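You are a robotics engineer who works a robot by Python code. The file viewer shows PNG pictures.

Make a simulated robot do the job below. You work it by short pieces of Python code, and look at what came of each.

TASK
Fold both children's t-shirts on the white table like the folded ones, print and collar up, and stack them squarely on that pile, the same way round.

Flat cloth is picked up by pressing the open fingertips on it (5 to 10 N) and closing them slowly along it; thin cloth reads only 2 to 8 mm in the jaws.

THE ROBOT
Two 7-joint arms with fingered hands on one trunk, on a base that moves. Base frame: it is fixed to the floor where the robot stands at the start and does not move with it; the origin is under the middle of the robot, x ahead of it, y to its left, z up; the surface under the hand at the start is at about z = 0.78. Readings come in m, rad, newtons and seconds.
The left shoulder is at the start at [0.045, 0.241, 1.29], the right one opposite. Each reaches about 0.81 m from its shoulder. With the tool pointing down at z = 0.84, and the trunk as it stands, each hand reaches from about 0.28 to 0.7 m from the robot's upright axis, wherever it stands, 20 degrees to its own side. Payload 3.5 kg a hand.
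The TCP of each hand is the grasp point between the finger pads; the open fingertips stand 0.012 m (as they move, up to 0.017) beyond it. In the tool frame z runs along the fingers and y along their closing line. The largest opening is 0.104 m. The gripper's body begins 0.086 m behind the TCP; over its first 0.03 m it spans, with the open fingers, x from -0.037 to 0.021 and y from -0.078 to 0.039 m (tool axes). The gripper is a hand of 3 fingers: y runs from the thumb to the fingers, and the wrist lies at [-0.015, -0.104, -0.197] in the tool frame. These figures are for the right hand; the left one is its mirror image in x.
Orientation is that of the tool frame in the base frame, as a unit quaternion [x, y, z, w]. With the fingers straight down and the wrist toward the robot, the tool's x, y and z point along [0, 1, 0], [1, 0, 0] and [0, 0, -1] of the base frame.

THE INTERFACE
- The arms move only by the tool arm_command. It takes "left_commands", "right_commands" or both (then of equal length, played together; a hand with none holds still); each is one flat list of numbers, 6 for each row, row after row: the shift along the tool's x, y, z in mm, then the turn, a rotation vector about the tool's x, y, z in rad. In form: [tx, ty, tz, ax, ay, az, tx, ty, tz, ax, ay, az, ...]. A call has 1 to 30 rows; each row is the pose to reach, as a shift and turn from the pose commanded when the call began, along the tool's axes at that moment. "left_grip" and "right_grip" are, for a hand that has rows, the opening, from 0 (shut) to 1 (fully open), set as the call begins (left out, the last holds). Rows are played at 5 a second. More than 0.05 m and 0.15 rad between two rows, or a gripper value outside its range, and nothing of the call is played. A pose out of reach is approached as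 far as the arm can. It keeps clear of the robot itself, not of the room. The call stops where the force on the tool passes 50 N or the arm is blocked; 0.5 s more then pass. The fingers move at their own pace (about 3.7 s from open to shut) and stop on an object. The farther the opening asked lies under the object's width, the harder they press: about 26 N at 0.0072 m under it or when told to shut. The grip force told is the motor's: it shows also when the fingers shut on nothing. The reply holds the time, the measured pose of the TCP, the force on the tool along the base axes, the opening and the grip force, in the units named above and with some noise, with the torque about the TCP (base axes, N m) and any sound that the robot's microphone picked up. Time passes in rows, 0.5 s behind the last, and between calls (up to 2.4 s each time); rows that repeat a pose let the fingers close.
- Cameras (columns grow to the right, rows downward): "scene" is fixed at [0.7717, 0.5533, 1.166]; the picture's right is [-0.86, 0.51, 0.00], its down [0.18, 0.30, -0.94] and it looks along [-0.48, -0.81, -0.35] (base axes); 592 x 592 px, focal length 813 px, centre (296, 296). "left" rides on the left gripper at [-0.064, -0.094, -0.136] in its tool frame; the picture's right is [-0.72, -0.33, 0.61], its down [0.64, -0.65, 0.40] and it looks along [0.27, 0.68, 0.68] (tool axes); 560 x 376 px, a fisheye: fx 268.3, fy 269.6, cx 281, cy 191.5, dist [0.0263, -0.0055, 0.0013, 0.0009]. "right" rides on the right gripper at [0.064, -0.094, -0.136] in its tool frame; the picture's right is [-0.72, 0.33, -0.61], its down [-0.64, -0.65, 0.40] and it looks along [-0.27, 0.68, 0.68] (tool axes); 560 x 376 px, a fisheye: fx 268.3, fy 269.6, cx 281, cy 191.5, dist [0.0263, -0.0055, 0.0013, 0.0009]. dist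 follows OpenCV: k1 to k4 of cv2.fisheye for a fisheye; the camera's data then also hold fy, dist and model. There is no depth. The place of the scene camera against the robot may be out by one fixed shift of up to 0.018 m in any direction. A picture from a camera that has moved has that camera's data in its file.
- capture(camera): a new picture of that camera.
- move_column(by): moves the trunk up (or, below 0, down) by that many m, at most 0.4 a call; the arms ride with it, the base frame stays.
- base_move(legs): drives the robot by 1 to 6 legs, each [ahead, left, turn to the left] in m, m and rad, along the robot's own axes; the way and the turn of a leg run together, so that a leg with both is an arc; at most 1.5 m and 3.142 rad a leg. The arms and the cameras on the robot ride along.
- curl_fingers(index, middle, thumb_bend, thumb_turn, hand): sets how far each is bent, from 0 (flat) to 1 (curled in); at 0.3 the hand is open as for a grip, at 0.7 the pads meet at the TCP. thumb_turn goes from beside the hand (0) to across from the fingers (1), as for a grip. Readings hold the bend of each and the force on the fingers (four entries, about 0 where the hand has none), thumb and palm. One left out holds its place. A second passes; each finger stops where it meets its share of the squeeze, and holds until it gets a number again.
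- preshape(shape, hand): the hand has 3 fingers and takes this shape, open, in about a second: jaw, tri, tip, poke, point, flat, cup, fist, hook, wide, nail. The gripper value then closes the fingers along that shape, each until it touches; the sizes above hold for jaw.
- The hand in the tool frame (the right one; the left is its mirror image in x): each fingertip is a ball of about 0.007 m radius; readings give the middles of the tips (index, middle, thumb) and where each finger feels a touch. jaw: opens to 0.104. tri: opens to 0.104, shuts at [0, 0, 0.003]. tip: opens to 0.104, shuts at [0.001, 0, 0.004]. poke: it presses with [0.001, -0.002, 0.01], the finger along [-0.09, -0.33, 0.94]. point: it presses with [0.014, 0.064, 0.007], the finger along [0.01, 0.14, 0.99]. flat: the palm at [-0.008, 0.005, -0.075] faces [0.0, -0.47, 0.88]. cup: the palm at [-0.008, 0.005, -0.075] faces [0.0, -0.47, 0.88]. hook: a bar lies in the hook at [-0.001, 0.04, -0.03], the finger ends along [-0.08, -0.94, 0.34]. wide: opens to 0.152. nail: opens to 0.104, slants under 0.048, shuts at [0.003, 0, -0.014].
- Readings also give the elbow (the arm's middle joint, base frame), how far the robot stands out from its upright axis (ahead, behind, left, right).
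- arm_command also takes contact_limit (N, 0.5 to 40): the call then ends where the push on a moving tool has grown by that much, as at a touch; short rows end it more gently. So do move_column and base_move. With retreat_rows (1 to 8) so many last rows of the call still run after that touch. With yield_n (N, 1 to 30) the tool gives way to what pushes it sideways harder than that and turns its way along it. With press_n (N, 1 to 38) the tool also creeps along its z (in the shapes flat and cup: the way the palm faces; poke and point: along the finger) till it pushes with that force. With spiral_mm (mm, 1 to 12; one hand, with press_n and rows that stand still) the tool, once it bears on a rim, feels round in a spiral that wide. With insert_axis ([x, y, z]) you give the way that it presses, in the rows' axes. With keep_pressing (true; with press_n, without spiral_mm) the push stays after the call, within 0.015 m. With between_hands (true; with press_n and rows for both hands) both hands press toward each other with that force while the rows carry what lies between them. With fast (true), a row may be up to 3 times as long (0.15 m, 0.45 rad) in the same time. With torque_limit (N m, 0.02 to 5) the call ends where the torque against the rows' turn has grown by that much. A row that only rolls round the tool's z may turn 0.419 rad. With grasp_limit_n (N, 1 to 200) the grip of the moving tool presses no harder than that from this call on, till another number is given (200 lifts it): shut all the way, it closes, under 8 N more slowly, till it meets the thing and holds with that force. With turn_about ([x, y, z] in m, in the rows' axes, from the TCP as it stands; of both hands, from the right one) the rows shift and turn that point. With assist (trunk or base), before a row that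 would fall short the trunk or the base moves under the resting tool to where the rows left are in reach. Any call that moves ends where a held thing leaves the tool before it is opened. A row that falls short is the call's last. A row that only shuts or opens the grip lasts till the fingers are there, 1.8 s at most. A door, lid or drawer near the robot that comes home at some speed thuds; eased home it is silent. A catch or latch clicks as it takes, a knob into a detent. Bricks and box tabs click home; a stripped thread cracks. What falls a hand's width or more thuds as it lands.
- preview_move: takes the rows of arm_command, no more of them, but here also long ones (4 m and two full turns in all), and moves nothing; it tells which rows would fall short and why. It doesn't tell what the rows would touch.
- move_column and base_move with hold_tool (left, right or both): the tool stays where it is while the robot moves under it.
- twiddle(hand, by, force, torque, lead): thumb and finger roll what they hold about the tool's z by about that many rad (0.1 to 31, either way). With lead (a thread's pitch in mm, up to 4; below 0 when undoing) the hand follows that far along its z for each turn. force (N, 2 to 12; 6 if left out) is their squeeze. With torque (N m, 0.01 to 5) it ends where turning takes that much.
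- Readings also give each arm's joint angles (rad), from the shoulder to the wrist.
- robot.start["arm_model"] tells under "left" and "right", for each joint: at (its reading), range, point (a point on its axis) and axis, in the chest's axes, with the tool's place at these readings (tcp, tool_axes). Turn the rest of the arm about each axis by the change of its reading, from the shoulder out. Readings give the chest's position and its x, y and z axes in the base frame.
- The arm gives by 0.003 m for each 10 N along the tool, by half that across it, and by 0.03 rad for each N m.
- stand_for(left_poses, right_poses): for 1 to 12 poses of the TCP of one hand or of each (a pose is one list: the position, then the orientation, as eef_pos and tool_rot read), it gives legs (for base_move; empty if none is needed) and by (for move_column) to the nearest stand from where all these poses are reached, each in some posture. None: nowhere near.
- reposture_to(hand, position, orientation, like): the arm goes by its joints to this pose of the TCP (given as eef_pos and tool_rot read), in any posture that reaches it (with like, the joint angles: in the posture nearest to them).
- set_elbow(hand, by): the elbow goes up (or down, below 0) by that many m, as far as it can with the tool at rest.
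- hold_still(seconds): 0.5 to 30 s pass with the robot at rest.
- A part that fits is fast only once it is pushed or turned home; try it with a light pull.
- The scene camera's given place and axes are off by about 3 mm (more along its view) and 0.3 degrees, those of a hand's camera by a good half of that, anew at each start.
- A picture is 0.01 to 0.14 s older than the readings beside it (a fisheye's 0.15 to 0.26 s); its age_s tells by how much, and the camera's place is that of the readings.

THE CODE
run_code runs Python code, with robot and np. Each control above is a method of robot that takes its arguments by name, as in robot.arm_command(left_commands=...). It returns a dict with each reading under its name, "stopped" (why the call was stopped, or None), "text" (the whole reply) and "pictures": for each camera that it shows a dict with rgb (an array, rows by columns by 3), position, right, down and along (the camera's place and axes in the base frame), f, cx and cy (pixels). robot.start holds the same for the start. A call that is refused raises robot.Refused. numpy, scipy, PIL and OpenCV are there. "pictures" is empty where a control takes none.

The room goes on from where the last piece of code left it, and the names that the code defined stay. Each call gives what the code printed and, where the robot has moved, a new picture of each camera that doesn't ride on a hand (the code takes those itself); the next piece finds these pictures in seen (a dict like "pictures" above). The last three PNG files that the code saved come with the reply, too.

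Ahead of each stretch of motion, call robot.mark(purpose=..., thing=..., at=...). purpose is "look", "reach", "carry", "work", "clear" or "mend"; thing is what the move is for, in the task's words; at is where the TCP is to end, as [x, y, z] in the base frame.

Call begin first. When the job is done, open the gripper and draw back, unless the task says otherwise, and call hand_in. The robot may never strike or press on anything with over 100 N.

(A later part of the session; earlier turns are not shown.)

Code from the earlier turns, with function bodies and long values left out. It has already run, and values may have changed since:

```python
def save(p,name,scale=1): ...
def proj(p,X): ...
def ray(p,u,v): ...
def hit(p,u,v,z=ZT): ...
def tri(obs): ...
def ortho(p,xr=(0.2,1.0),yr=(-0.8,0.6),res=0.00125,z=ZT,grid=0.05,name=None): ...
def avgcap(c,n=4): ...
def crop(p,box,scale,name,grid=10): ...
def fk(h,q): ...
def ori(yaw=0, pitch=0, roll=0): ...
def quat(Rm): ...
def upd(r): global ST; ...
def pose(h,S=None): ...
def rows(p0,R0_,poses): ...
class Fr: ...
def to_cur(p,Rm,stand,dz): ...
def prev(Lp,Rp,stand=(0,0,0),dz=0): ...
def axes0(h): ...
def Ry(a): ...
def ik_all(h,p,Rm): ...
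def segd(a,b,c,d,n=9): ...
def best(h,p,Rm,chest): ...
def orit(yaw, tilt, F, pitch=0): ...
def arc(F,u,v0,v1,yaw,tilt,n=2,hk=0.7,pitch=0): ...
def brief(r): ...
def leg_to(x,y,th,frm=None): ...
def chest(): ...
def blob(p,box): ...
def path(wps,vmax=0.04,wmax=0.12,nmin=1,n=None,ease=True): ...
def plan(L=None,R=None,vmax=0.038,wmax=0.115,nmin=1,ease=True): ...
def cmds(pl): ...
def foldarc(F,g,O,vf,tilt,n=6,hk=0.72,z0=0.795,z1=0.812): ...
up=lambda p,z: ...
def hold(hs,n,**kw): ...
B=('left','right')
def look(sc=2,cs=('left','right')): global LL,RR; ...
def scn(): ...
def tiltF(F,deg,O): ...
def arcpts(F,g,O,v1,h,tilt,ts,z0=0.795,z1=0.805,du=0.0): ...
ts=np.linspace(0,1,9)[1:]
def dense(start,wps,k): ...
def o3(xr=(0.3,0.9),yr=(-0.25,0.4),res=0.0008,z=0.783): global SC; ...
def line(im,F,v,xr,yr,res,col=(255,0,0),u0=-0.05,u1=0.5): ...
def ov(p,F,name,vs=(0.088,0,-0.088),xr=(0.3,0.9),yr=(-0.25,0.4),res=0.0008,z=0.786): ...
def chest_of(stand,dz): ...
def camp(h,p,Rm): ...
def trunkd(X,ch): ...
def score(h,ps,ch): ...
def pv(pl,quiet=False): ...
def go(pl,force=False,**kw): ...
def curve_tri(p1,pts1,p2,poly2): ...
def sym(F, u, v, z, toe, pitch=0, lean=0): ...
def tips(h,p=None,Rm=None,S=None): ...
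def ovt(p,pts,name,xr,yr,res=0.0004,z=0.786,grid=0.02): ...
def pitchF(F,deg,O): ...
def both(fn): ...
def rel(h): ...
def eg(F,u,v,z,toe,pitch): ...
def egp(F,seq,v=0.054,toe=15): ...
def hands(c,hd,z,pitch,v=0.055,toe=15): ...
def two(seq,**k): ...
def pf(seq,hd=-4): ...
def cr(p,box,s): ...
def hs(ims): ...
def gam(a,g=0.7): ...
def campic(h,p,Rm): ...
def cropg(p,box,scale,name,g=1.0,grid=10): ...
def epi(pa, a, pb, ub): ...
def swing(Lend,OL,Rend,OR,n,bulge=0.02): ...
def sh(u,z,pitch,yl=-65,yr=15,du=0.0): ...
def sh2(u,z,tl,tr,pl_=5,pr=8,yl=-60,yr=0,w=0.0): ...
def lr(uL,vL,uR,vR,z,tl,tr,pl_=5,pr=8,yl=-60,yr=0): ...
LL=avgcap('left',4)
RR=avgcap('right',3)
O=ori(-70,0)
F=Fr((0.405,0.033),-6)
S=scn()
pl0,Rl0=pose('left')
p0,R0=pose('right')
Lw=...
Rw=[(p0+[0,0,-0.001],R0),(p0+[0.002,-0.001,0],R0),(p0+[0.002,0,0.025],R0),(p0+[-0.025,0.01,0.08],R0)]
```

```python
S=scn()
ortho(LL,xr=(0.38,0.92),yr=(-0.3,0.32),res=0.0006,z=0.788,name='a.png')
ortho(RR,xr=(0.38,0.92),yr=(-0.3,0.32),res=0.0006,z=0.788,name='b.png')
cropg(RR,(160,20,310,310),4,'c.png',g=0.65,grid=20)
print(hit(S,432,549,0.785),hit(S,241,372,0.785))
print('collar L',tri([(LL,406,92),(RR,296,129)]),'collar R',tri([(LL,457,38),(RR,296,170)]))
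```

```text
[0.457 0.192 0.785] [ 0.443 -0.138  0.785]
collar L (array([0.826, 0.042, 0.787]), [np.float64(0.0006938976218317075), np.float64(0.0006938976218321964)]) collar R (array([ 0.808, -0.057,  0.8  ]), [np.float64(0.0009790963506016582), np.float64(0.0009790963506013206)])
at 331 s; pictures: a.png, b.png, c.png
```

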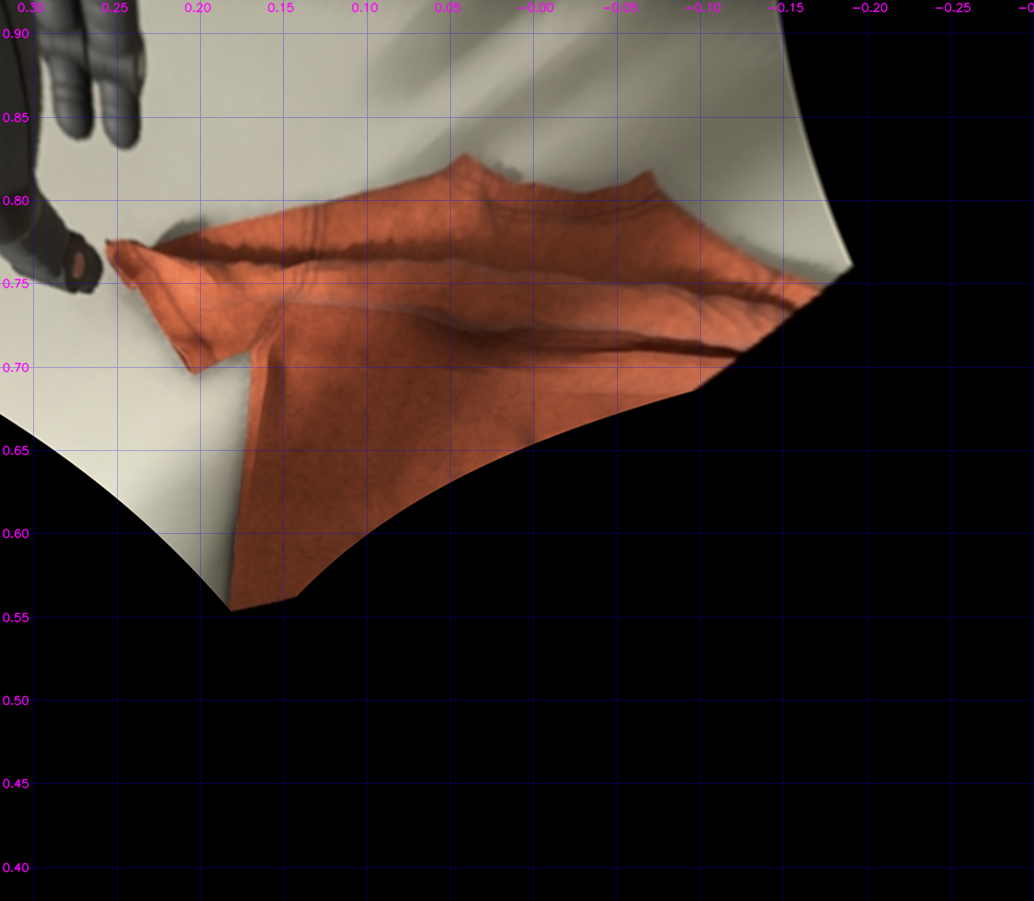

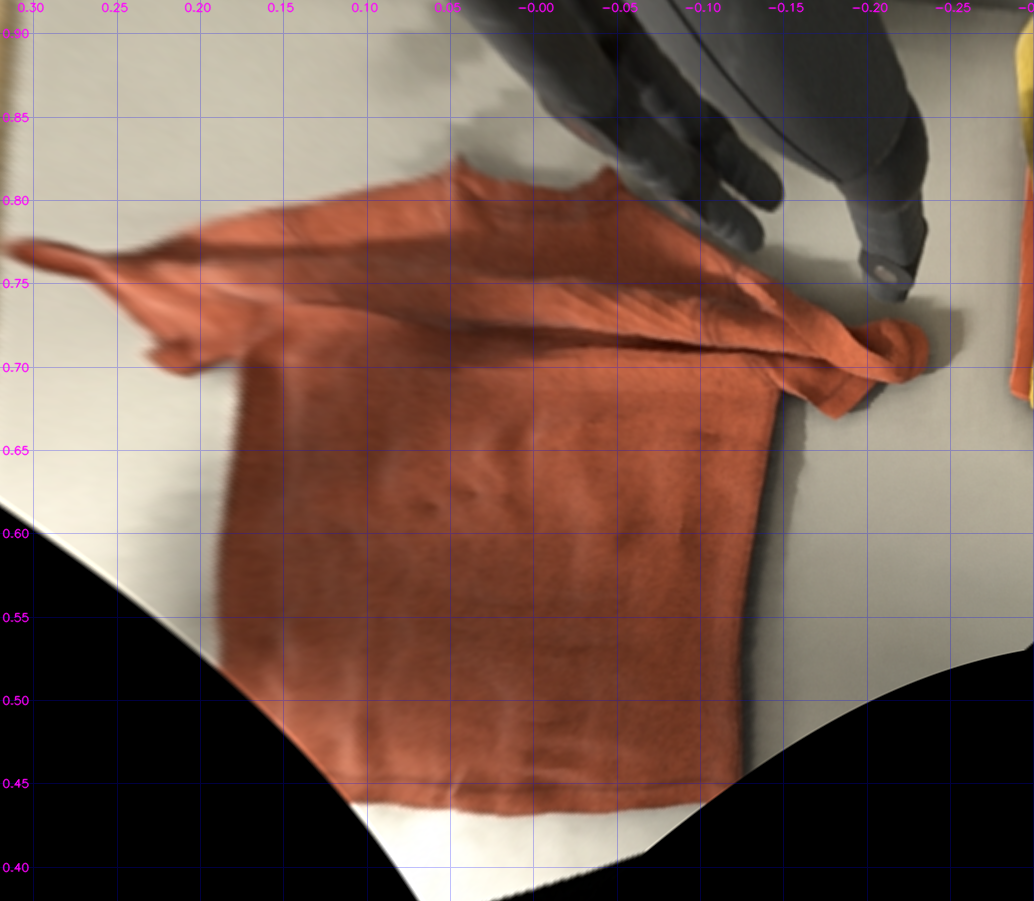

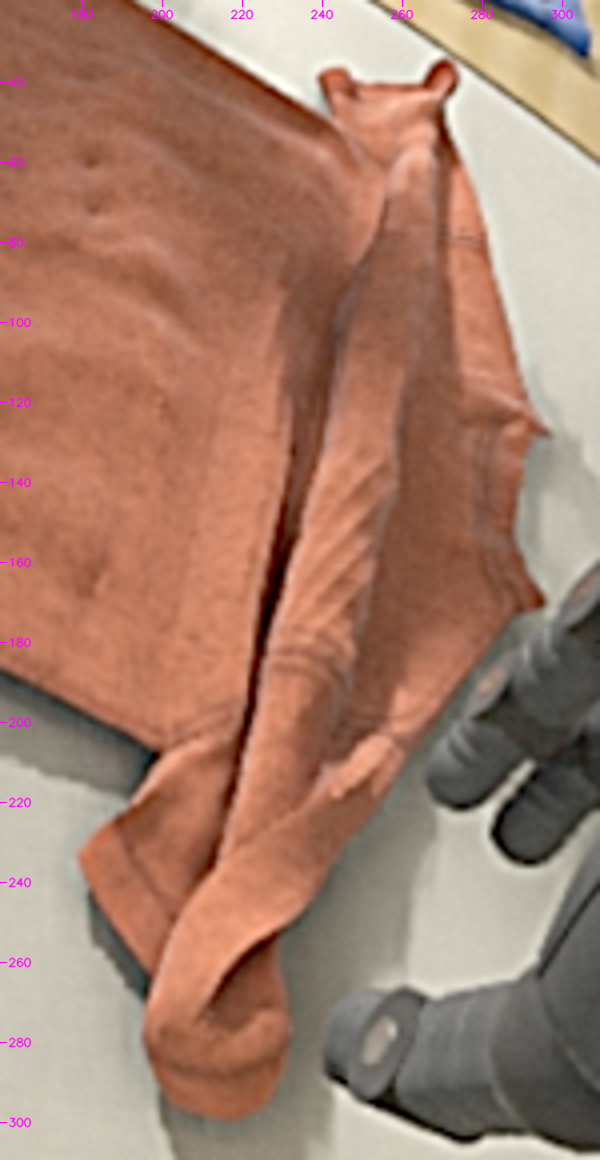

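```python
ch=chest()
for y in (30,45,60,75):
    print(y,[round(float(score('right',[(np.array(P),ori(y,0))],ch)),2) for P in [(0.778,-0.045,0.795),(0.778,-0.045,0.85)]])
print(score('left',[(np.array([0.40,0.03,0.794]),ori(-92,0))],ch))
```

```text
30 [0.29, 0.4]
45 [0.12, 0.22]
60 [-0.06, -0.0]
75 [-0.18, -0.14]
0.22139658769484094
at 331 s; pictures: none, as the robot has not moved
```

```python
robot.mark(purpose='work',thing='orange t-shirt, smooth the pleat out',at=[0.405,0.03,0.795])
OL=ori(-92,0); OR=ori(35,0)
go(plan(L=[(np.array([0.60,0.13,0.89]),ori(-50,0)),(np.array([0.485,0.03,0.84]),ori(-88,0)),(np.array([0.477,0.022,0.797]),OL)],
        R=[(np.array([0.76,-0.09,0.875]),ori(42,0)),(np.array([0.78,-0.04,0.84]),OR),(np.array([0.781,-0.037,0.80]),OR)],vmax=0.04,wmax=0.125),left_grip=0.9,right_grip=0.15)
hold(B,4,press_n=6)
p=pose('left')[0]
go(plan(L=[(np.array([0.405,0.03,p[2]]),OL)],vmax=0.012),press_n=6)
look(cs=('right',)); S=scn(); save(S,'s.png',2)
```

```text
t 334.0 stopped: None
  L [0.477 0.021 0.798] F [0.3, 0.1, 0.3] w 0.0961 g 0.1 ff [0.0, 0.0, 0.1, 0.0, 0.0, 0.0] q [ 0.85  0.32 -1.    1.95  0.98 -1.35 -0.3 ] el [0.4, 0.374, 0.906]
  R [ 0.782 -0.038  0.799] F [-0.2, 0.6, -0.4] w 0.0144 g 0.0 ff [0.0, 0.0, 0.1, 0.0, 0.1, 0.0] q [ 1.48  0.17 -1.44  0.73  1.44 -0.78 -0.19] el [0.449, -0.21, 1.047]
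  base [0.0979, 0.0871, -0.084] chest [0.1626, 0.0796, 1.1329] [0.9774, -0.0849, -0.1934]
t 335.3 stopped: None
  L [0.477 0.021 0.794] F [0.3, -0.2, 8.4] w 0.0924 g 3.4 ff [0.0, 0.0, 0.0, 0.1, 0.0, 0.0] q [ 0.84  0.33 -1.    1.94  0.97 -1.34 -0.31] el [0.399, 0.374, 0.905]
  R [ 0.782 -0.037  0.794] F [-0.6, -0.1, 6.8] w 0.0159 g 0.0 ff [0.0, 0.0, 0.0, 0.1, 0.0, 0.0] q [ 1.46  0.16 -1.43  0.7   1.44 -0.77 -0.21] el [0.448, -0.206, 1.043]
  base [0.0979, 0.0871, -0.084] chest [0.1615, 0.0798, 1.1331] [0.9777, -0.085, -0.1923]
t 337.2 stopped: None
  L [0.407 0.03  0.793] F [3.4, -1.2, 6.3] w 0.0919 g 0.2 ff [0.0, 0.0, 0.1, 0.0, 0.0, 0.1] q [ 0.74  0.37 -1.07  2.18  0.84 -1.38 -0.16] el [0.371, 0.39, 0.888]
  R [ 0.782 -0.037  0.794] F [-0.8, 0.1, 6.8] w 0.015 g 0.0 ff [0.0, 0.1, 0.0, 0.0, 0.0, 0.1] q [ 1.47  0.16 -1.43  0.7   1.44 -0.77 -0.21] el [0.449, -0.206, 1.044]
  base [0.0979, 0.0871, -0.084] chest [0.1619, 0.0797, 1.133] [0.9776, -0.0849, -0.1927]
at 337 s; pictures: scene, r.png, s.png
```

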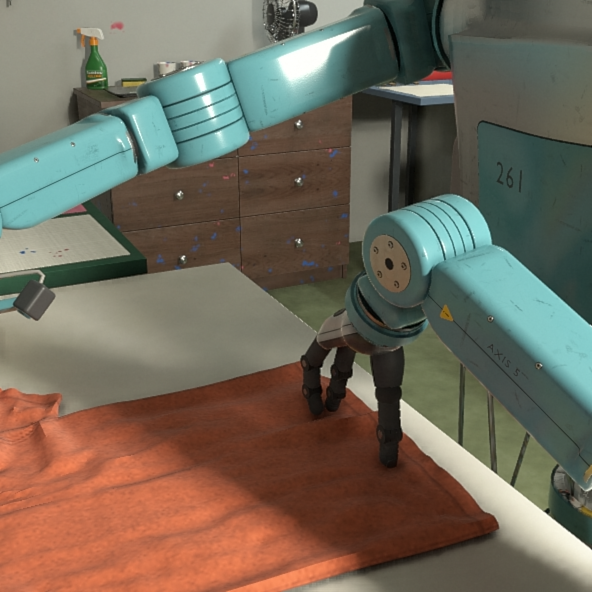

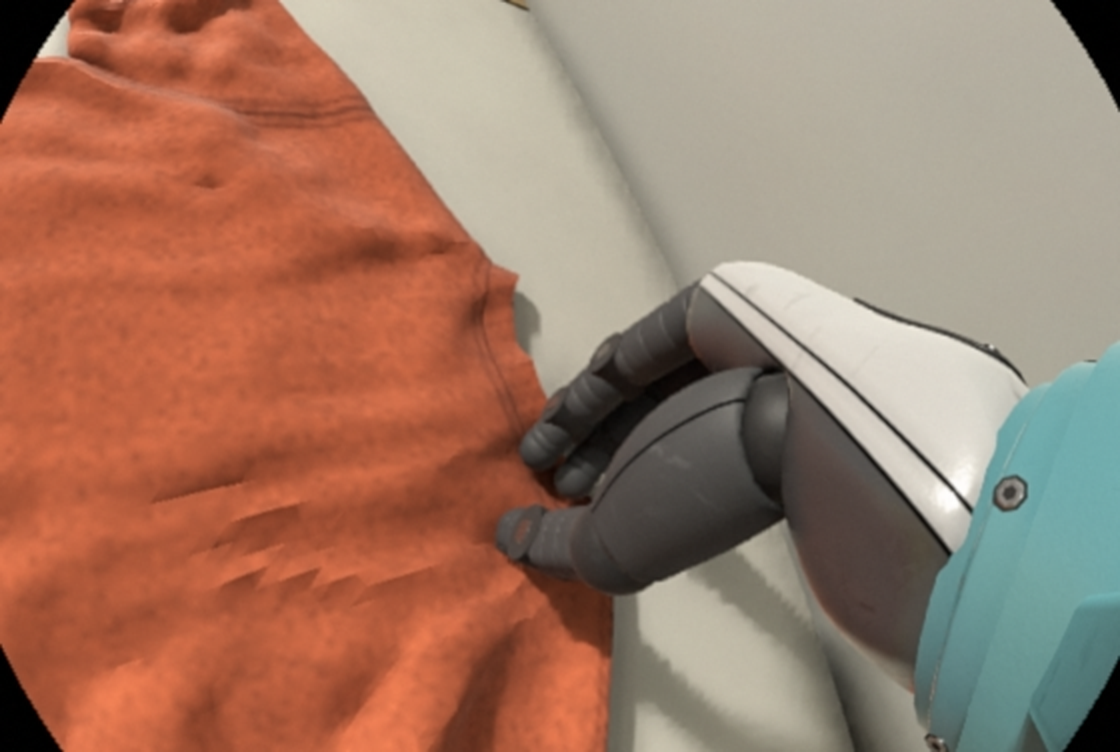

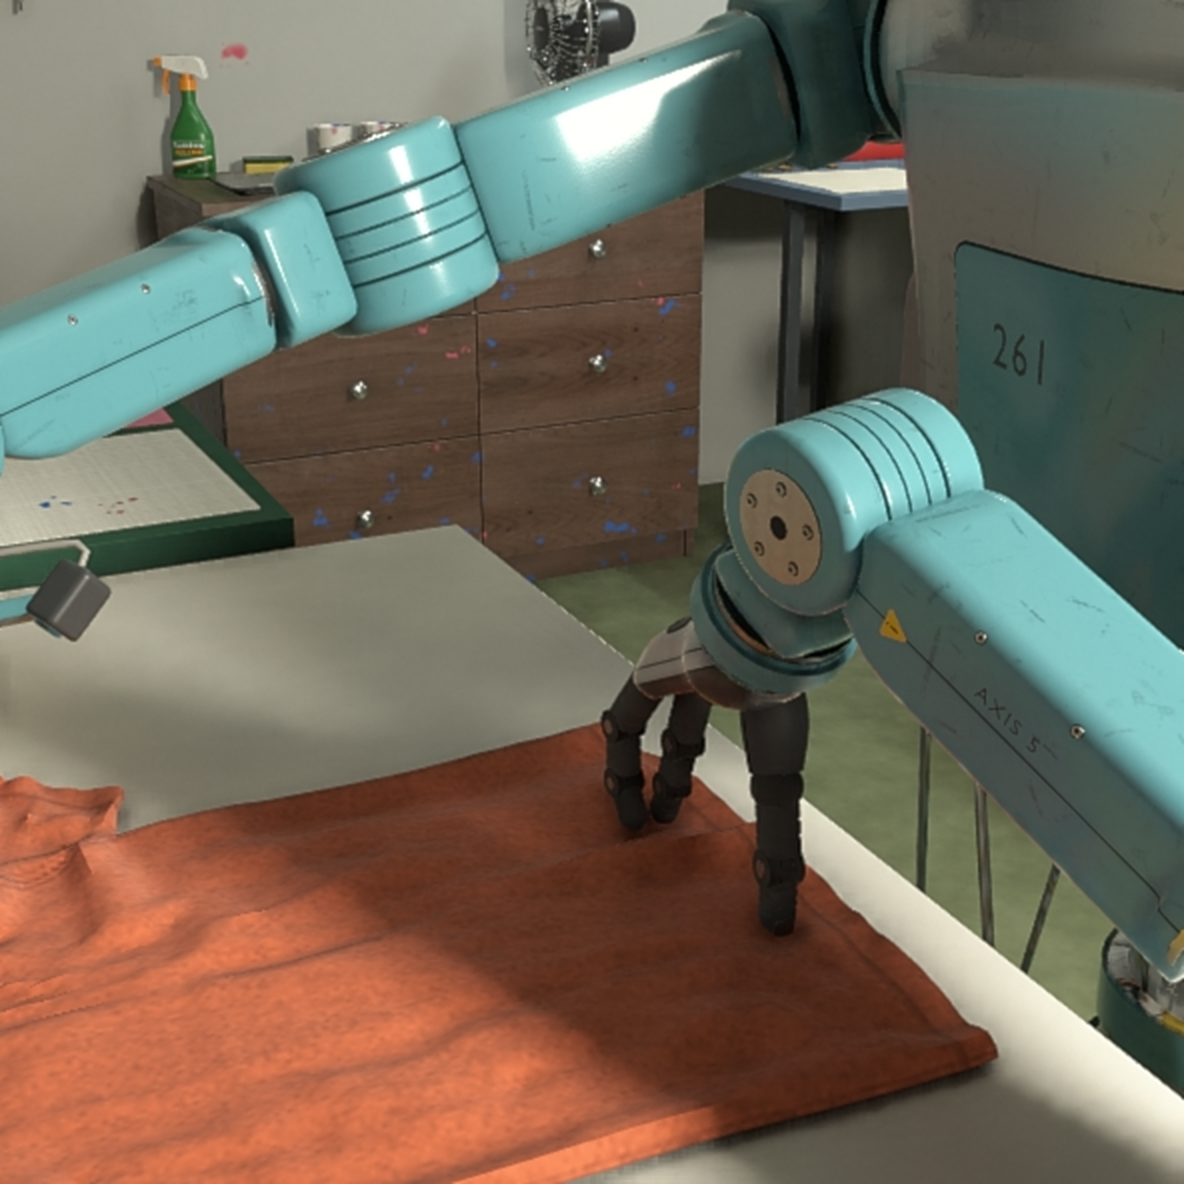

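```python
robot.mark(purpose='reach',thing='orange t-shirt, left sleeve and hem corner',at=[0.68,0.22,0.80])
pl0,Rl0=pose('left'); p0,R0=pose('right')
go(plan(L=[(pl0+[0.004,0.002,0.04],Rl0),(np.array([0.49,0.15,0.94]),ori(-75,0)),(np.array([0.60,0.24,1.0]),ori(-55,0))],
        R=[(p0+[-0.003,0,0.04],R0),(np.array([0.68,-0.08,0.94]),ori(45,0)),(np.array([0.54,-0.10,1.0]),ori(52,0))],vmax=0.04),left_grip=0.33,right_grip=0.36)
look(cs=()); S=scn()
ortho(LL,xr=(0.33,0.9),yr=(-0.3,0.36),res=0.0007,z=0.787,name='a.png')
ortho(RR,xr=(0.33,0.9),yr=(-0.3,0.36),res=0.0007,z=0.787,name='b.png')
ortho(S,xr=(0.33,0.9),yr=(-0.3,0.36),res=0.0007,z=0.787,name='c.png');
```

```text
t 338.1 stopped: stopped in row 3 (left hand): the held thing left the tool; the commanded pose is now the measured one
  L [0.417 0.042 0.854] F [0.9, -0.4, -0.4] w 0.0592 g 0.0 ff [0.0, 0.1, 0.1, 0.0, 0.0, 0.1] q [ 0.84  0.36 -0.97  2.27  0.95 -1.53 -0.02] el [0.398, 0.385, 0.907]
  R [ 0.771 -0.041  0.852] F [-0.4, 1.0, -0.2] w 0.0377 g 0.1 ff [0.0, 0.0, 0.0, 0.0, 0.0, 0.1] q [ 1.55  0.28 -1.42  0.95  1.4  -0.88 -0.08] el [0.447, -0.243, 1.069]
  base [0.0979, 0.0871, -0.084] chest [0.1625, 0.0796, 1.1329] [0.9774, -0.0849, -0.1933]
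  >> ['stopped in row 3 (left hand): the held thing left the tool; the commanded pose is now the measured one']
at 339 s; pictures: scene, a.png, b.png, c.png
```

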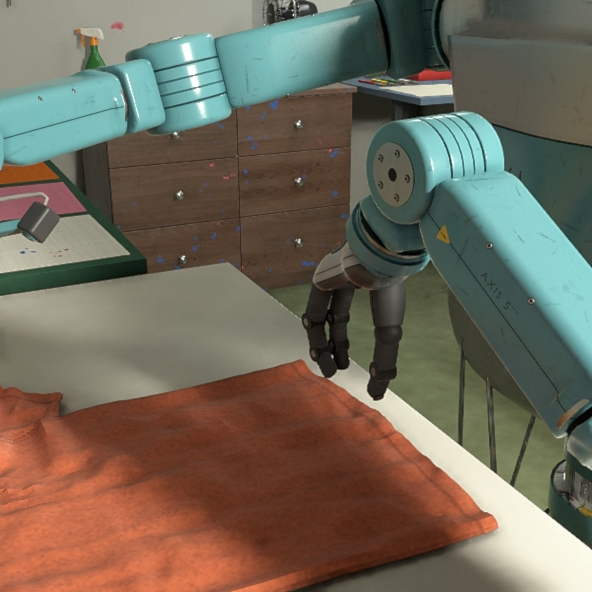

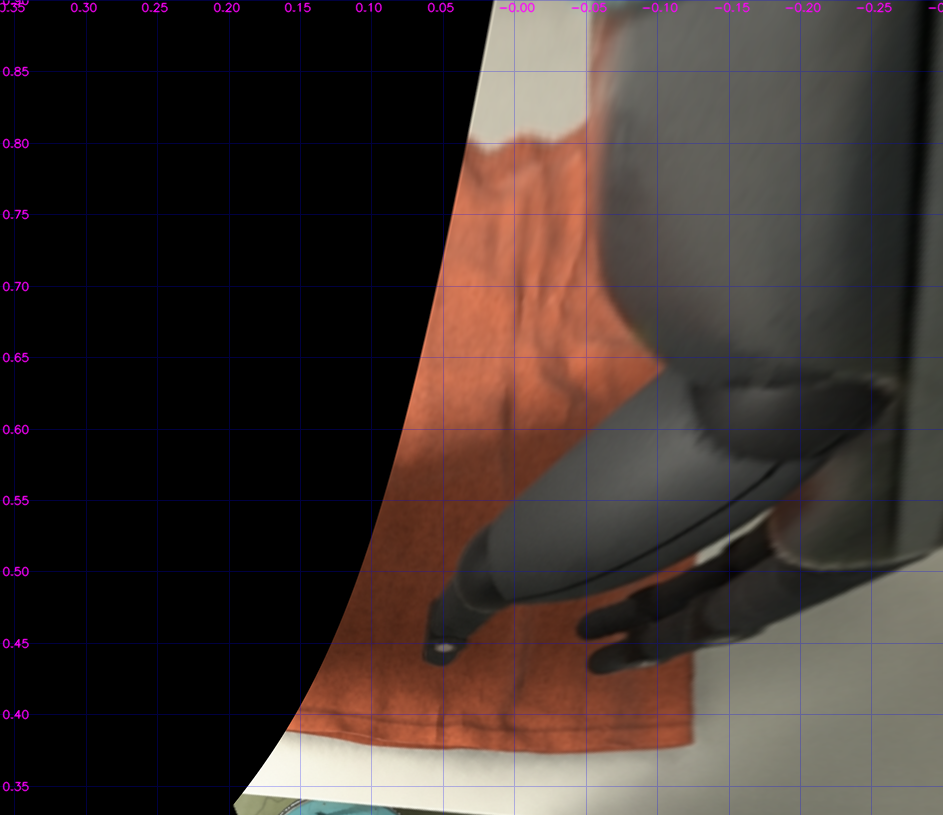

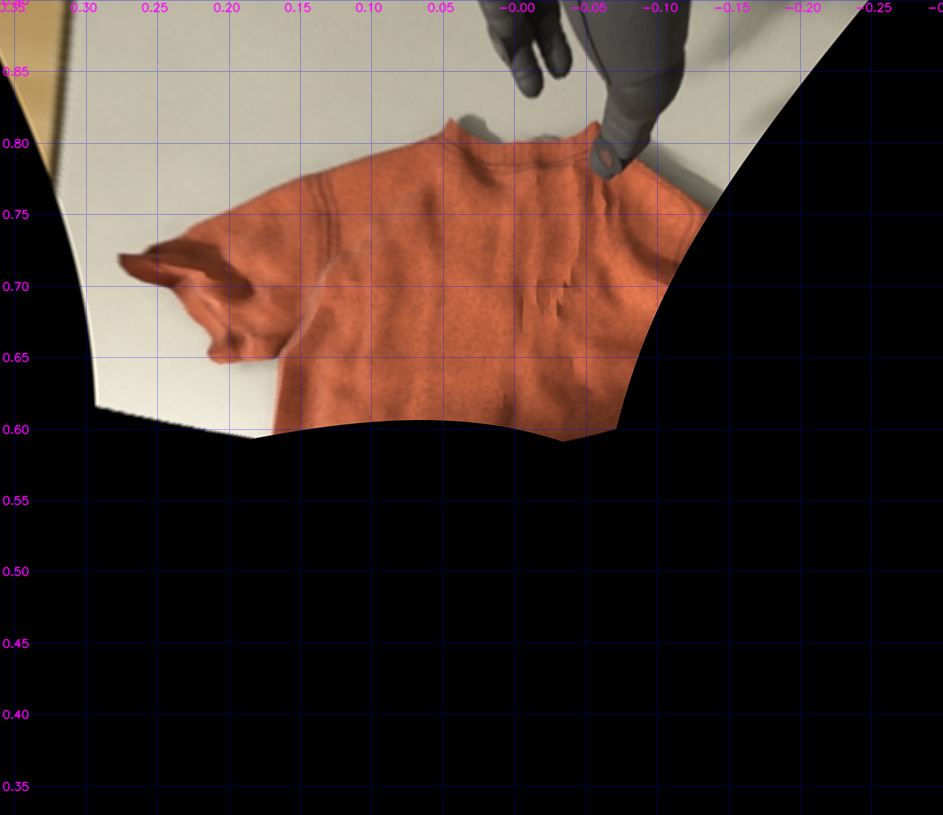

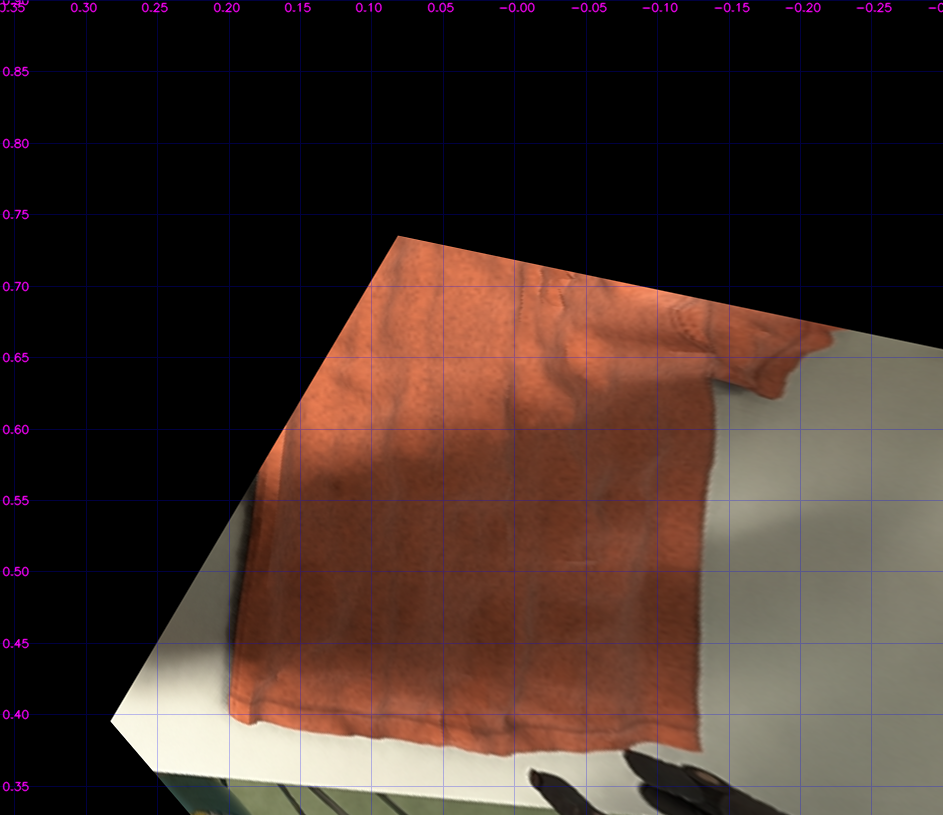

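```python
go(plan(L=[(np.array([0.49,0.15,0.94]),ori(-75,0)),(np.array([0.60,0.24,1.0]),ori(-55,0))],
        R=[(np.array([0.68,-0.08,0.94]),ori(45,0)),(np.array([0.54,-0.10,1.0]),ori(52,0))],vmax=0.04),left_grip=0.33,right_grip=0.36)
look(cs=()); S=scn()
ortho(LL,xr=(0.33,0.9),yr=(-0.3,0.36),res=0.0007,z=0.787,name='a.png')
ortho(RR,xr=(0.33,0.9),yr=(-0.3,0.36),res=0.0007,z=0.787,name='b.png');
```

```text
t 340.9 stopped: None
  L [0.601 0.24  1.   ] F [0.1, 0.1, -0.6] w 0.0325 g 0.0 ff [0.0, 0.1, 0.0, 0.0, 0.0, 0.0] q [ 1.12  0.74 -0.44  2.02  1.32 -1.68  0.04] el [0.419, 0.495, 1.011]
  R [ 0.539 -0.1    0.999] F [0.0, 0.5, 0.0] w 0.0376 g 0.1 ff [0.0, 0.0, 0.0, 0.1, 0.1, 0.0] q [ 1.74  0.98 -1.29  2.12  1.59 -1.16  0.16] el [0.331, -0.413, 1.13]
  base [0.0979, 0.0872, -0.084] chest [0.163, 0.0796, 1.132] [0.9772, -0.0848, -0.1945]
at 341 s; pictures: scene, a.png, b.png
```

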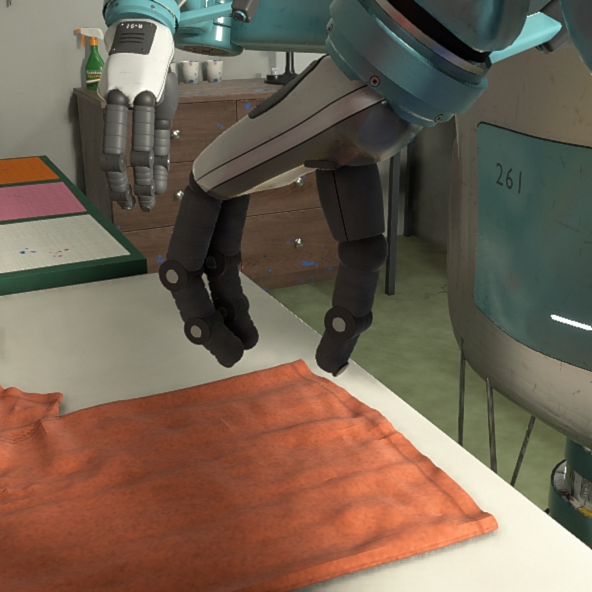

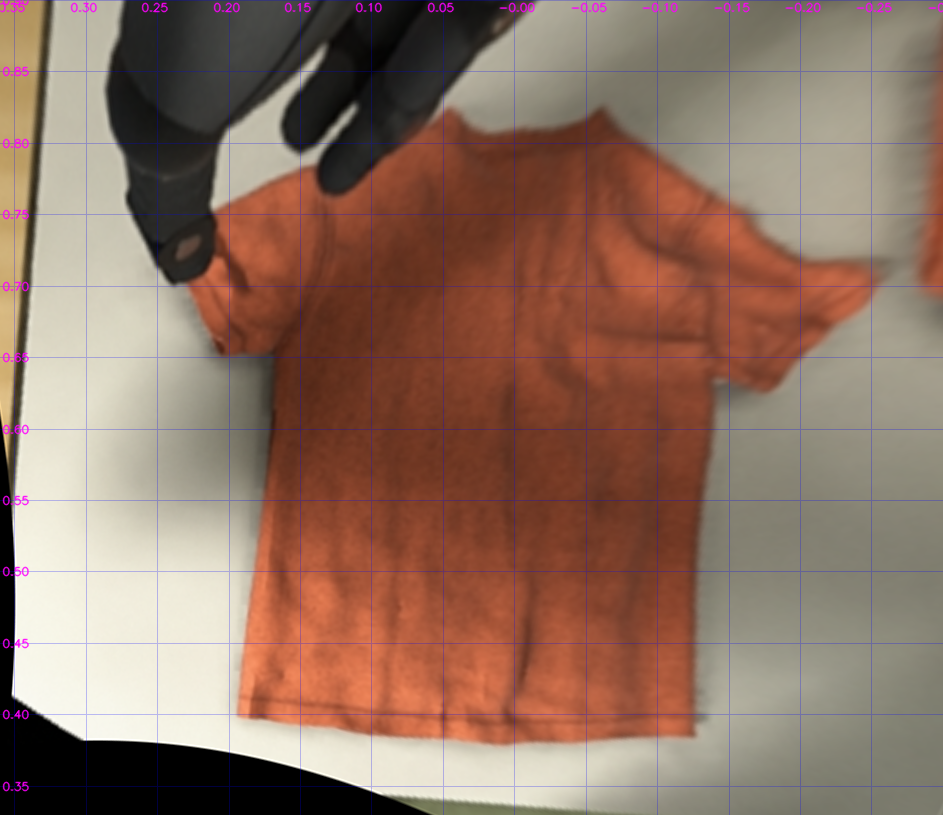

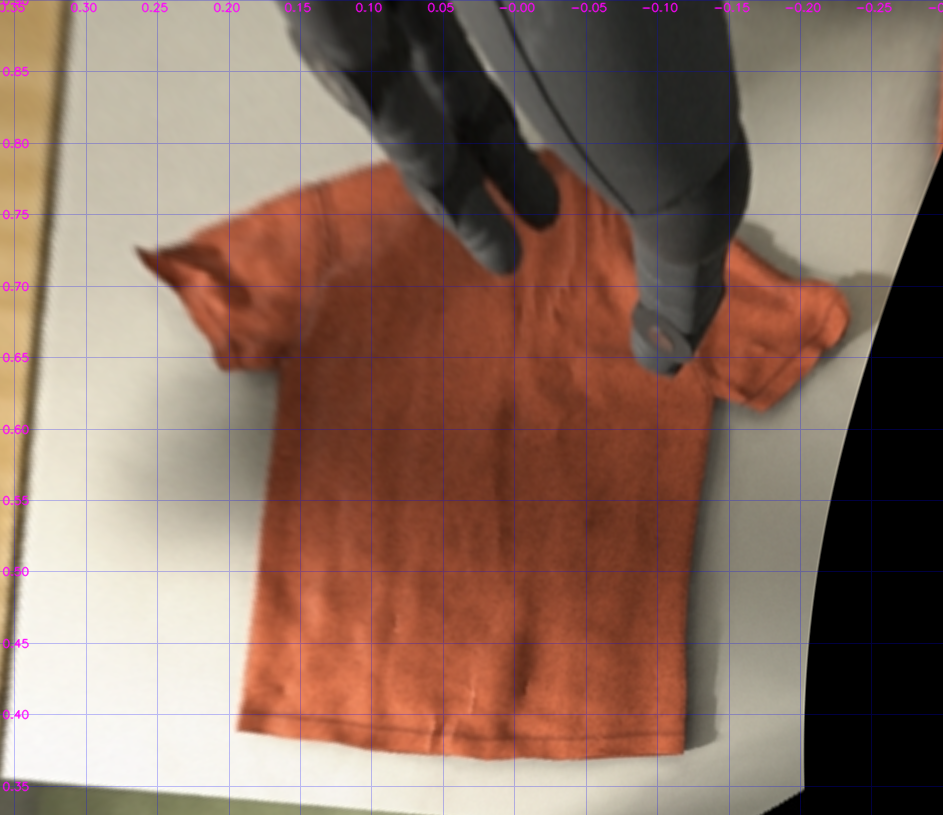

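```python
F=Fr((0.381,0.036),-5.4)
print(ts)
gL=np.array([0.693,0.201,0.795]); gR=np.array([0.414,0.157,0.795])
gL2=np.array([0.668,-0.185,0.795]); gR2=np.array([0.402,-0.09,0.795])
print([np.round(F.inv(g),3) for g in (gL,gR,gL2,gR2)])
T=[0,0.3,0.5,0.7,1.0]
def fl(yl=-35,yr=60,tl=35,tr=45): return arcpts(F,gL,ori(yl,0),-0.005,0.095,tl,T),arcpts(F,gR,ori(yr,0),0.068,0.052,tr,T)
def fr(yl=-37,yr=72,tl=-55,tr=-25): return arcpts(F,gL2,ori(yl,0),0.0,0.095,tl,T),arcpts(F,gR2,ori(yr,0),-0.068,0.052,tr,T)
res=[]
for th in (-40,-30,-20):
  for by in (0.05,0.09,0.13,0.17,0.21):
    for dx in (0,-0.02,-0.04):
        st=(round(0.085+0.09*by+dx,3),by,th); ch=chest_of(st,0.16)
        a,b=fl(); c,d=fr()
        s=[round(float(x),2) for x in (score('left',a,ch),score('right',b,ch),score('left',c,ch),score('right',d,ch))]
        res.append((st,s))
for key in (lambda s:min(s),lambda s:min(s[:2]),lambda s:min(s[2:])):
    print(sorted(res,key=lambda r:-key(r[1]))[:4])
```

```text
[0.125 0.25  0.375 0.5   0.625 0.75  0.875 1.   ]
[array([0.295, 0.194]), array([0.021, 0.124]), array([ 0.307, -0.193]), array([ 0.033, -0.123])]
[((0.064, 0.21, -40), [0.48, 0.34, 0.26, 0.55]), ((0.057, 0.13, -30), [0.55, 0.24, 0.4, 0.57]), ((0.06, 0.17, -40), [0.44, 0.23, 0.44, 0.45]), ((0.05, 0.05, -20), [0.63, 0.21, 0.49, 0.45])]
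[((0.064, 0.21, -30), [0.38, 0.37, -0.09, 0.59]), ((0.064, 0.21, -40), [0.48, 0.34, 0.26, 0.55]), ((0.06, 0.17, -30), [0.6, 0.3, 0.12, 0.59]), ((0.057, 0.13, -30), [0.55, 0.24, 0.4, 0.57])]
[((0.077, 0.13, -30), [0.47, 0.05, 0.49, 0.5]), ((0.05, 0.05, -20), [0.63, 0.21, 0.49, 0.45]), ((0.06, 0.17, -40), [0.44, 0.23, 0.44, 0.45]), ((0.053, 0.09, -30), [0.52, 0.17, 0.67, 0.44])]
at 341 s; pictures: none, as the robot has not moved
```

```python
r=upd(robot.base_move(legs=[leg_to(0.055,0.135,-30)])); brief(r)
OL=ori(-35,0); OR=ori(60,0)
go(plan(L=[(np.array([0.665,0.18,0.90]),ori(-42,0)),(up(gL,0.05),OL) if False else (gL+[0,0,0.05],OL)],R=[(np.array([0.42,0.07,0.90]),ori(55,0)),(gR+[0,0,0.05],OR)],vmax=0.04))
look(cs=()); S=scn()
ovt(LL,tips('left',gL,OL),'a.png',(0.6,0.8),(0.1,0.3),0.0003,z=0.79)
ovt(RR,tips('right',gR,OR),'b.png',(0.35,0.5),(0.08,0.24),0.00025,z=0.787)
cropg(S,(380,440,540,580),5,'c.png',g=0.8,grid=20)
```

```text
t 342.8 stopped: None
  L [0.575 0.054 1.   ] F [-0.2, -0.2, 0.0] w 0.0325 g 0.1 ff [0.0, 0.0, 0.0, 0.0, 0.0, 0.0] q [ 1.12  0.74 -0.45  2.02  1.32 -1.68  0.04] el [0.521, 0.362, 1.011]
  R [ 0.373 -0.227  1.   ] F [0.8, 0.4, -0.1] w 0.0376 g 0.0 ff [0.1, 0.0, 0.0, 0.0, 0.1, 0.1] q [ 1.74  0.98 -1.28  2.12  1.6  -1.16  0.16] el [0.05, -0.42, 1.13]
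  base [0.056, 0.1303, -0.532] chest [0.1106, 0.0976, 1.1321] [0.8454, -0.4977, -0.1939]
t 346.4 stopped: None
  L [0.693 0.201 0.845] F [0.2, -0.5, -0.4] w 0.0325 g 0.2 ff [0.1, 0.0, 0.0, 0.0, 0.1, 0.1] q [ 0.46  1.03 -0.19  1.93  0.9  -1.23  0.35] el [0.439, 0.481, 0.982]
  R [0.414 0.157 0.845] F [0.2, 0.5, -0.4] w 0.0376 g 0.1 ff [0.0, 0.0, 0.1, 0.0, 0.1, 0.1] q [ 1.47 -0.13 -1.62  1.74  1.08 -0.99  0.35] el [0.283, -0.206, 1.041]
  base [0.0559, 0.1304, -0.532] chest [0.1109, 0.0974, 1.1317] [0.8451, -0.498, -0.1946]
at 346 s; pictures: scene, a.png, b.png, c.png
```

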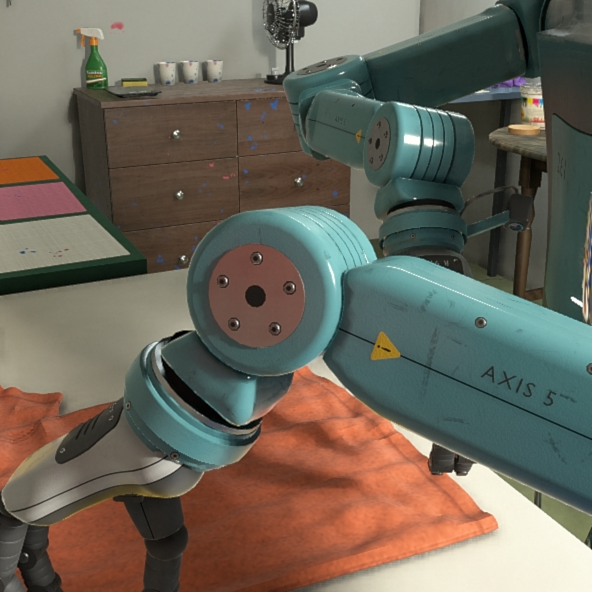

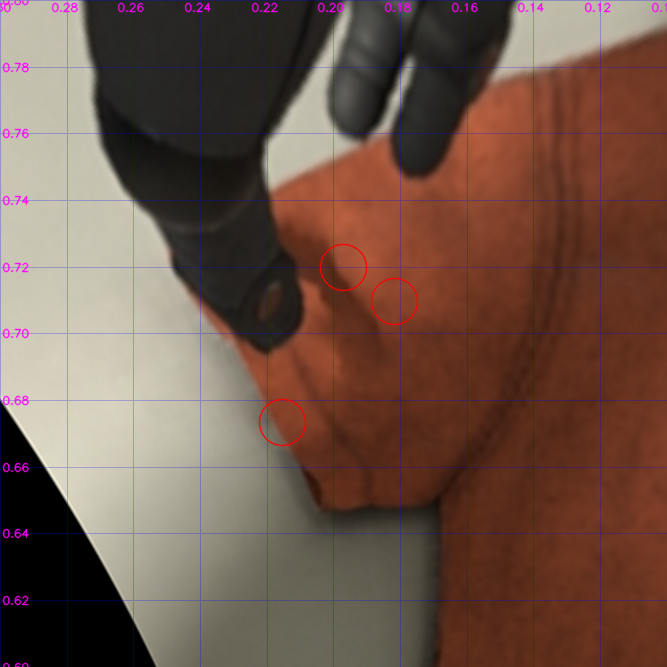

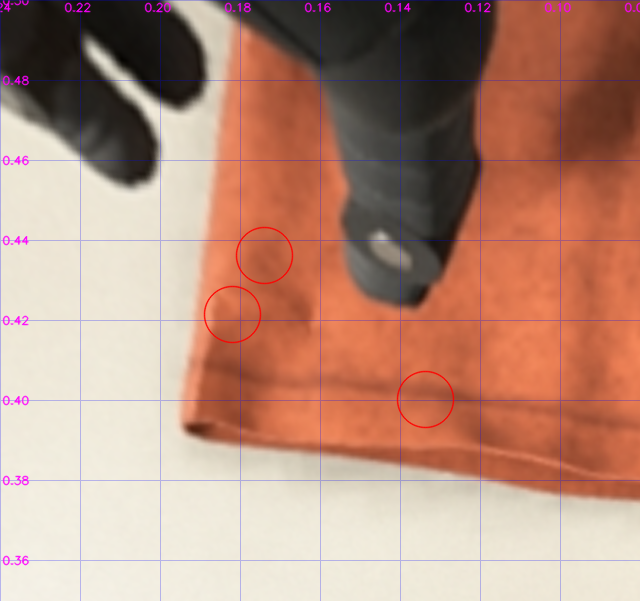

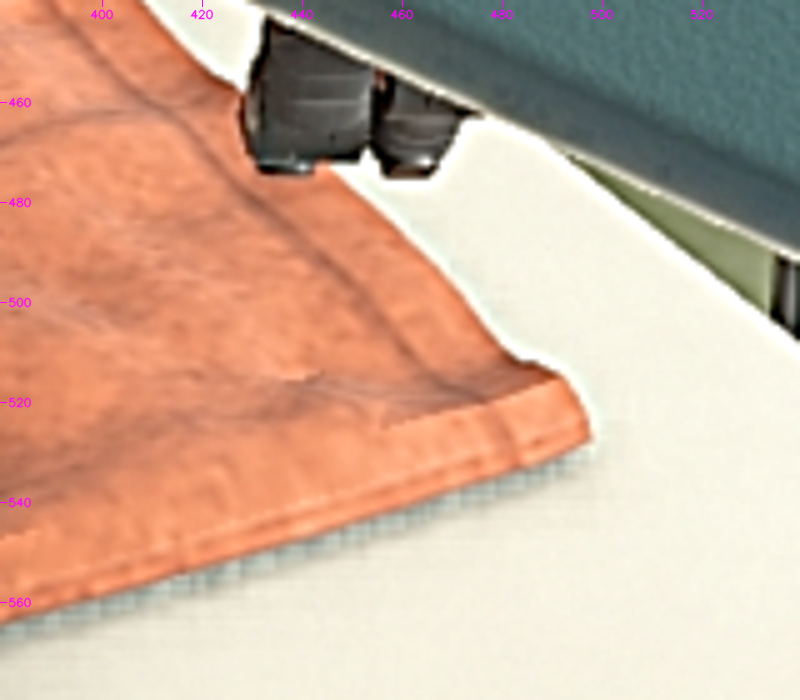

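```python
gL=np.array([0.702,0.199,0.795]); gR=np.array([0.415,0.156,0.795])
go(plan(L=[(gL+[0,0,0.025],OL),(gL+[0,0,0.003],OL)],R=[(gR+[0,0,0.025],OR),(gR+[0,0,0.003],OR)],vmax=0.02))
hold(B,3,press_n=7); hold(B,3,press_n=7,left_grip=0,right_grip=0)
look(cs=()); S=scn()
ov(LL,F,'a.png',xr=(0.33,0.9),yr=(-0.3,0.36),res=0.0008)
ov(RR,F,'b.png',xr=(0.33,0.9),yr=(-0.3,0.36),res=0.0008)
ov(S,F,'c.png',xr=(0.33,0.9),yr=(-0.3,0.36),res=0.0008);
```

```text
t 347.5 stopped: None
  L [0.703 0.2   0.798] F [0.1, -0.9, 0.8] w 0.0325 g 0.0 ff [0.0, 0.0, 0.0, 0.0, 0.0, 0.1] q [ 0.43  0.97 -0.24  1.83  0.82 -1.12  0.31] el [0.432, 0.471, 0.963]
  R [0.415 0.156 0.798] F [0.7, 0.4, 0.5] w 0.0376 g 0.0 ff [0.1, 0.0, 0.0, 0.0, 0.0, 0.0] q [ 1.28 -0.12 -1.6   1.67  0.95 -1.01  0.23] el [0.262, -0.197, 0.989]
  base [0.0559, 0.1304, -0.532] chest [0.1102, 0.0977, 1.133] [0.8453, -0.4981, -0.1931]
t 348.6 stopped: None
  L [0.703 0.199 0.794] F [0.1, 0.6, 5.9] w 0.0339 g 0.1 ff [0.0, 0.0, 0.0, 0.0, 0.1, 0.1] q [ 0.42  0.96 -0.25  1.82  0.81 -1.11  0.3 ] el [0.431, 0.47, 0.961]
  R [0.415 0.156 0.793] F [1.4, 0.0, 6.9] w 0.038 g 0.0 ff [0.1, 0.0, 0.0, 0.0, 0.0, 0.0] q [ 1.27 -0.11 -1.61  1.66  0.94 -1.    0.23] el [0.261, -0.197, 0.986]
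  base [0.0559, 0.1304, -0.532] chest [0.1097, 0.0976, 1.133] [0.8454, -0.4981, -0.1928]
t 351.1 stopped: None
  L [0.702 0.199 0.794] F [-1.0, 0.0, 6.7] w 0.0 g 26.5 ff [0.1, 0.0, 0.0, 0.0, 0.0, 0.1] q [ 0.42  0.96 -0.24  1.82  0.81 -1.11  0.3 ] el [0.431, 0.47, 0.961]
  R [0.415 0.157 0.794] F [1.1, -0.3, 7.0] w 0.0 g 26.6 ff [0.1, 0.0, 0.0, 0.1, 0.0, 0.0] q [ 1.27 -0.12 -1.61  1.66  0.94 -1.    0.23] el [0.261, -0.197, 0.987]
  base [0.0559, 0.1304, -0.532] chest [0.1095, 0.0974, 1.133] [0.8454, -0.4981, -0.1927]
at 351 s; pictures: scene, a.png, b.png, c.png
```

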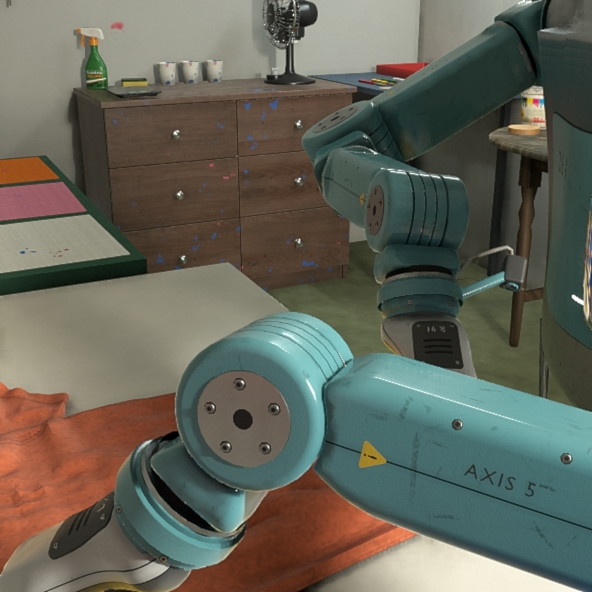

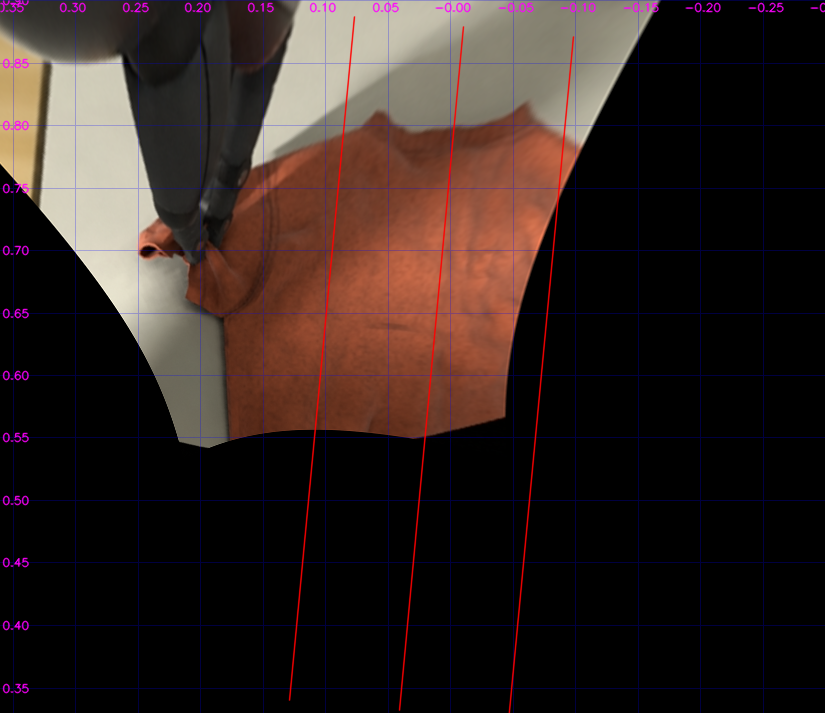

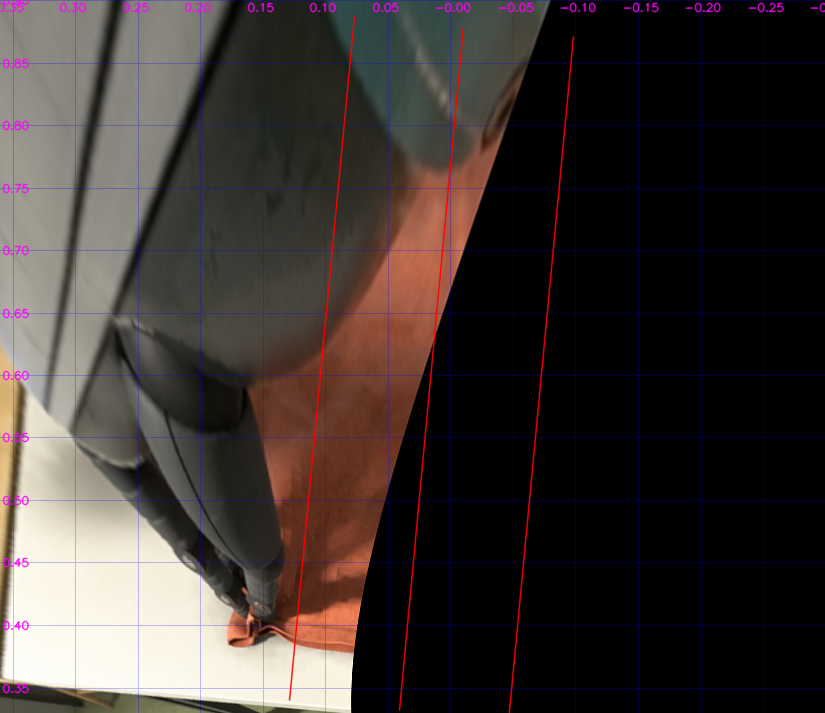

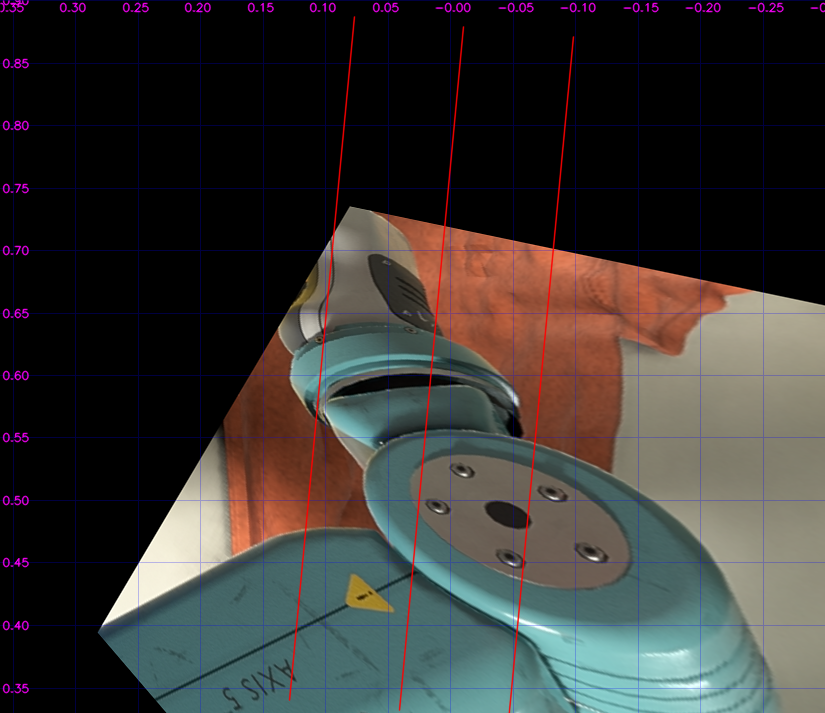

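```python
F=Fr((0.381,0.043),-5.6)
pL=pose('left')[0]; pR=pose('right')[0]; print(F.inv(pL),F.inv(pR))
a=arcpts(F,pL,OL,0.008,0.09,40,ts,z1=0.812); b=arcpts(F,pR,OR,0.07,0.045,45,ts,z1=0.808)
robot.mark(purpose='work',thing='orange t-shirt, fold the left side in',at=list(a[-1][0]))
go({'left':dense(pose('left'),a,2),'right':dense(pose('right'),b,2)})
look(); S=scn(); save(S,'s.png',2)
```

```text
[0.304 0.187] [0.022 0.117]
t 355.5 stopped: None
  L [0.685 0.022 0.807] F [-0.9, -2.4, 1.5] w 0.0 g 26.3 ff [0.0, 0.0, 0.0, 0.0, 0.0, 0.0] q [ 1.17  0.27 -0.98  1.26  0.25 -1.77  0.36] el [0.498, 0.214, 0.975]
  R [0.411 0.11  0.805] F [-0.6, 0.9, 0.4] w 0.0 g 26.1 ff [0.0, 0.0, 0.0, 0.1, 0.0, 0.1] q [ 0.83  0.27 -1.28  1.64  1.9  -0.56 -0.96] el [0.135, -0.26, 0.893]
  base [0.0559, 0.1304, -0.532] chest [0.1106, 0.0975, 1.1321] [0.8451, -0.4981, -0.1941]
at 356 s; pictures: scene, l.png, r.png, s.png
```

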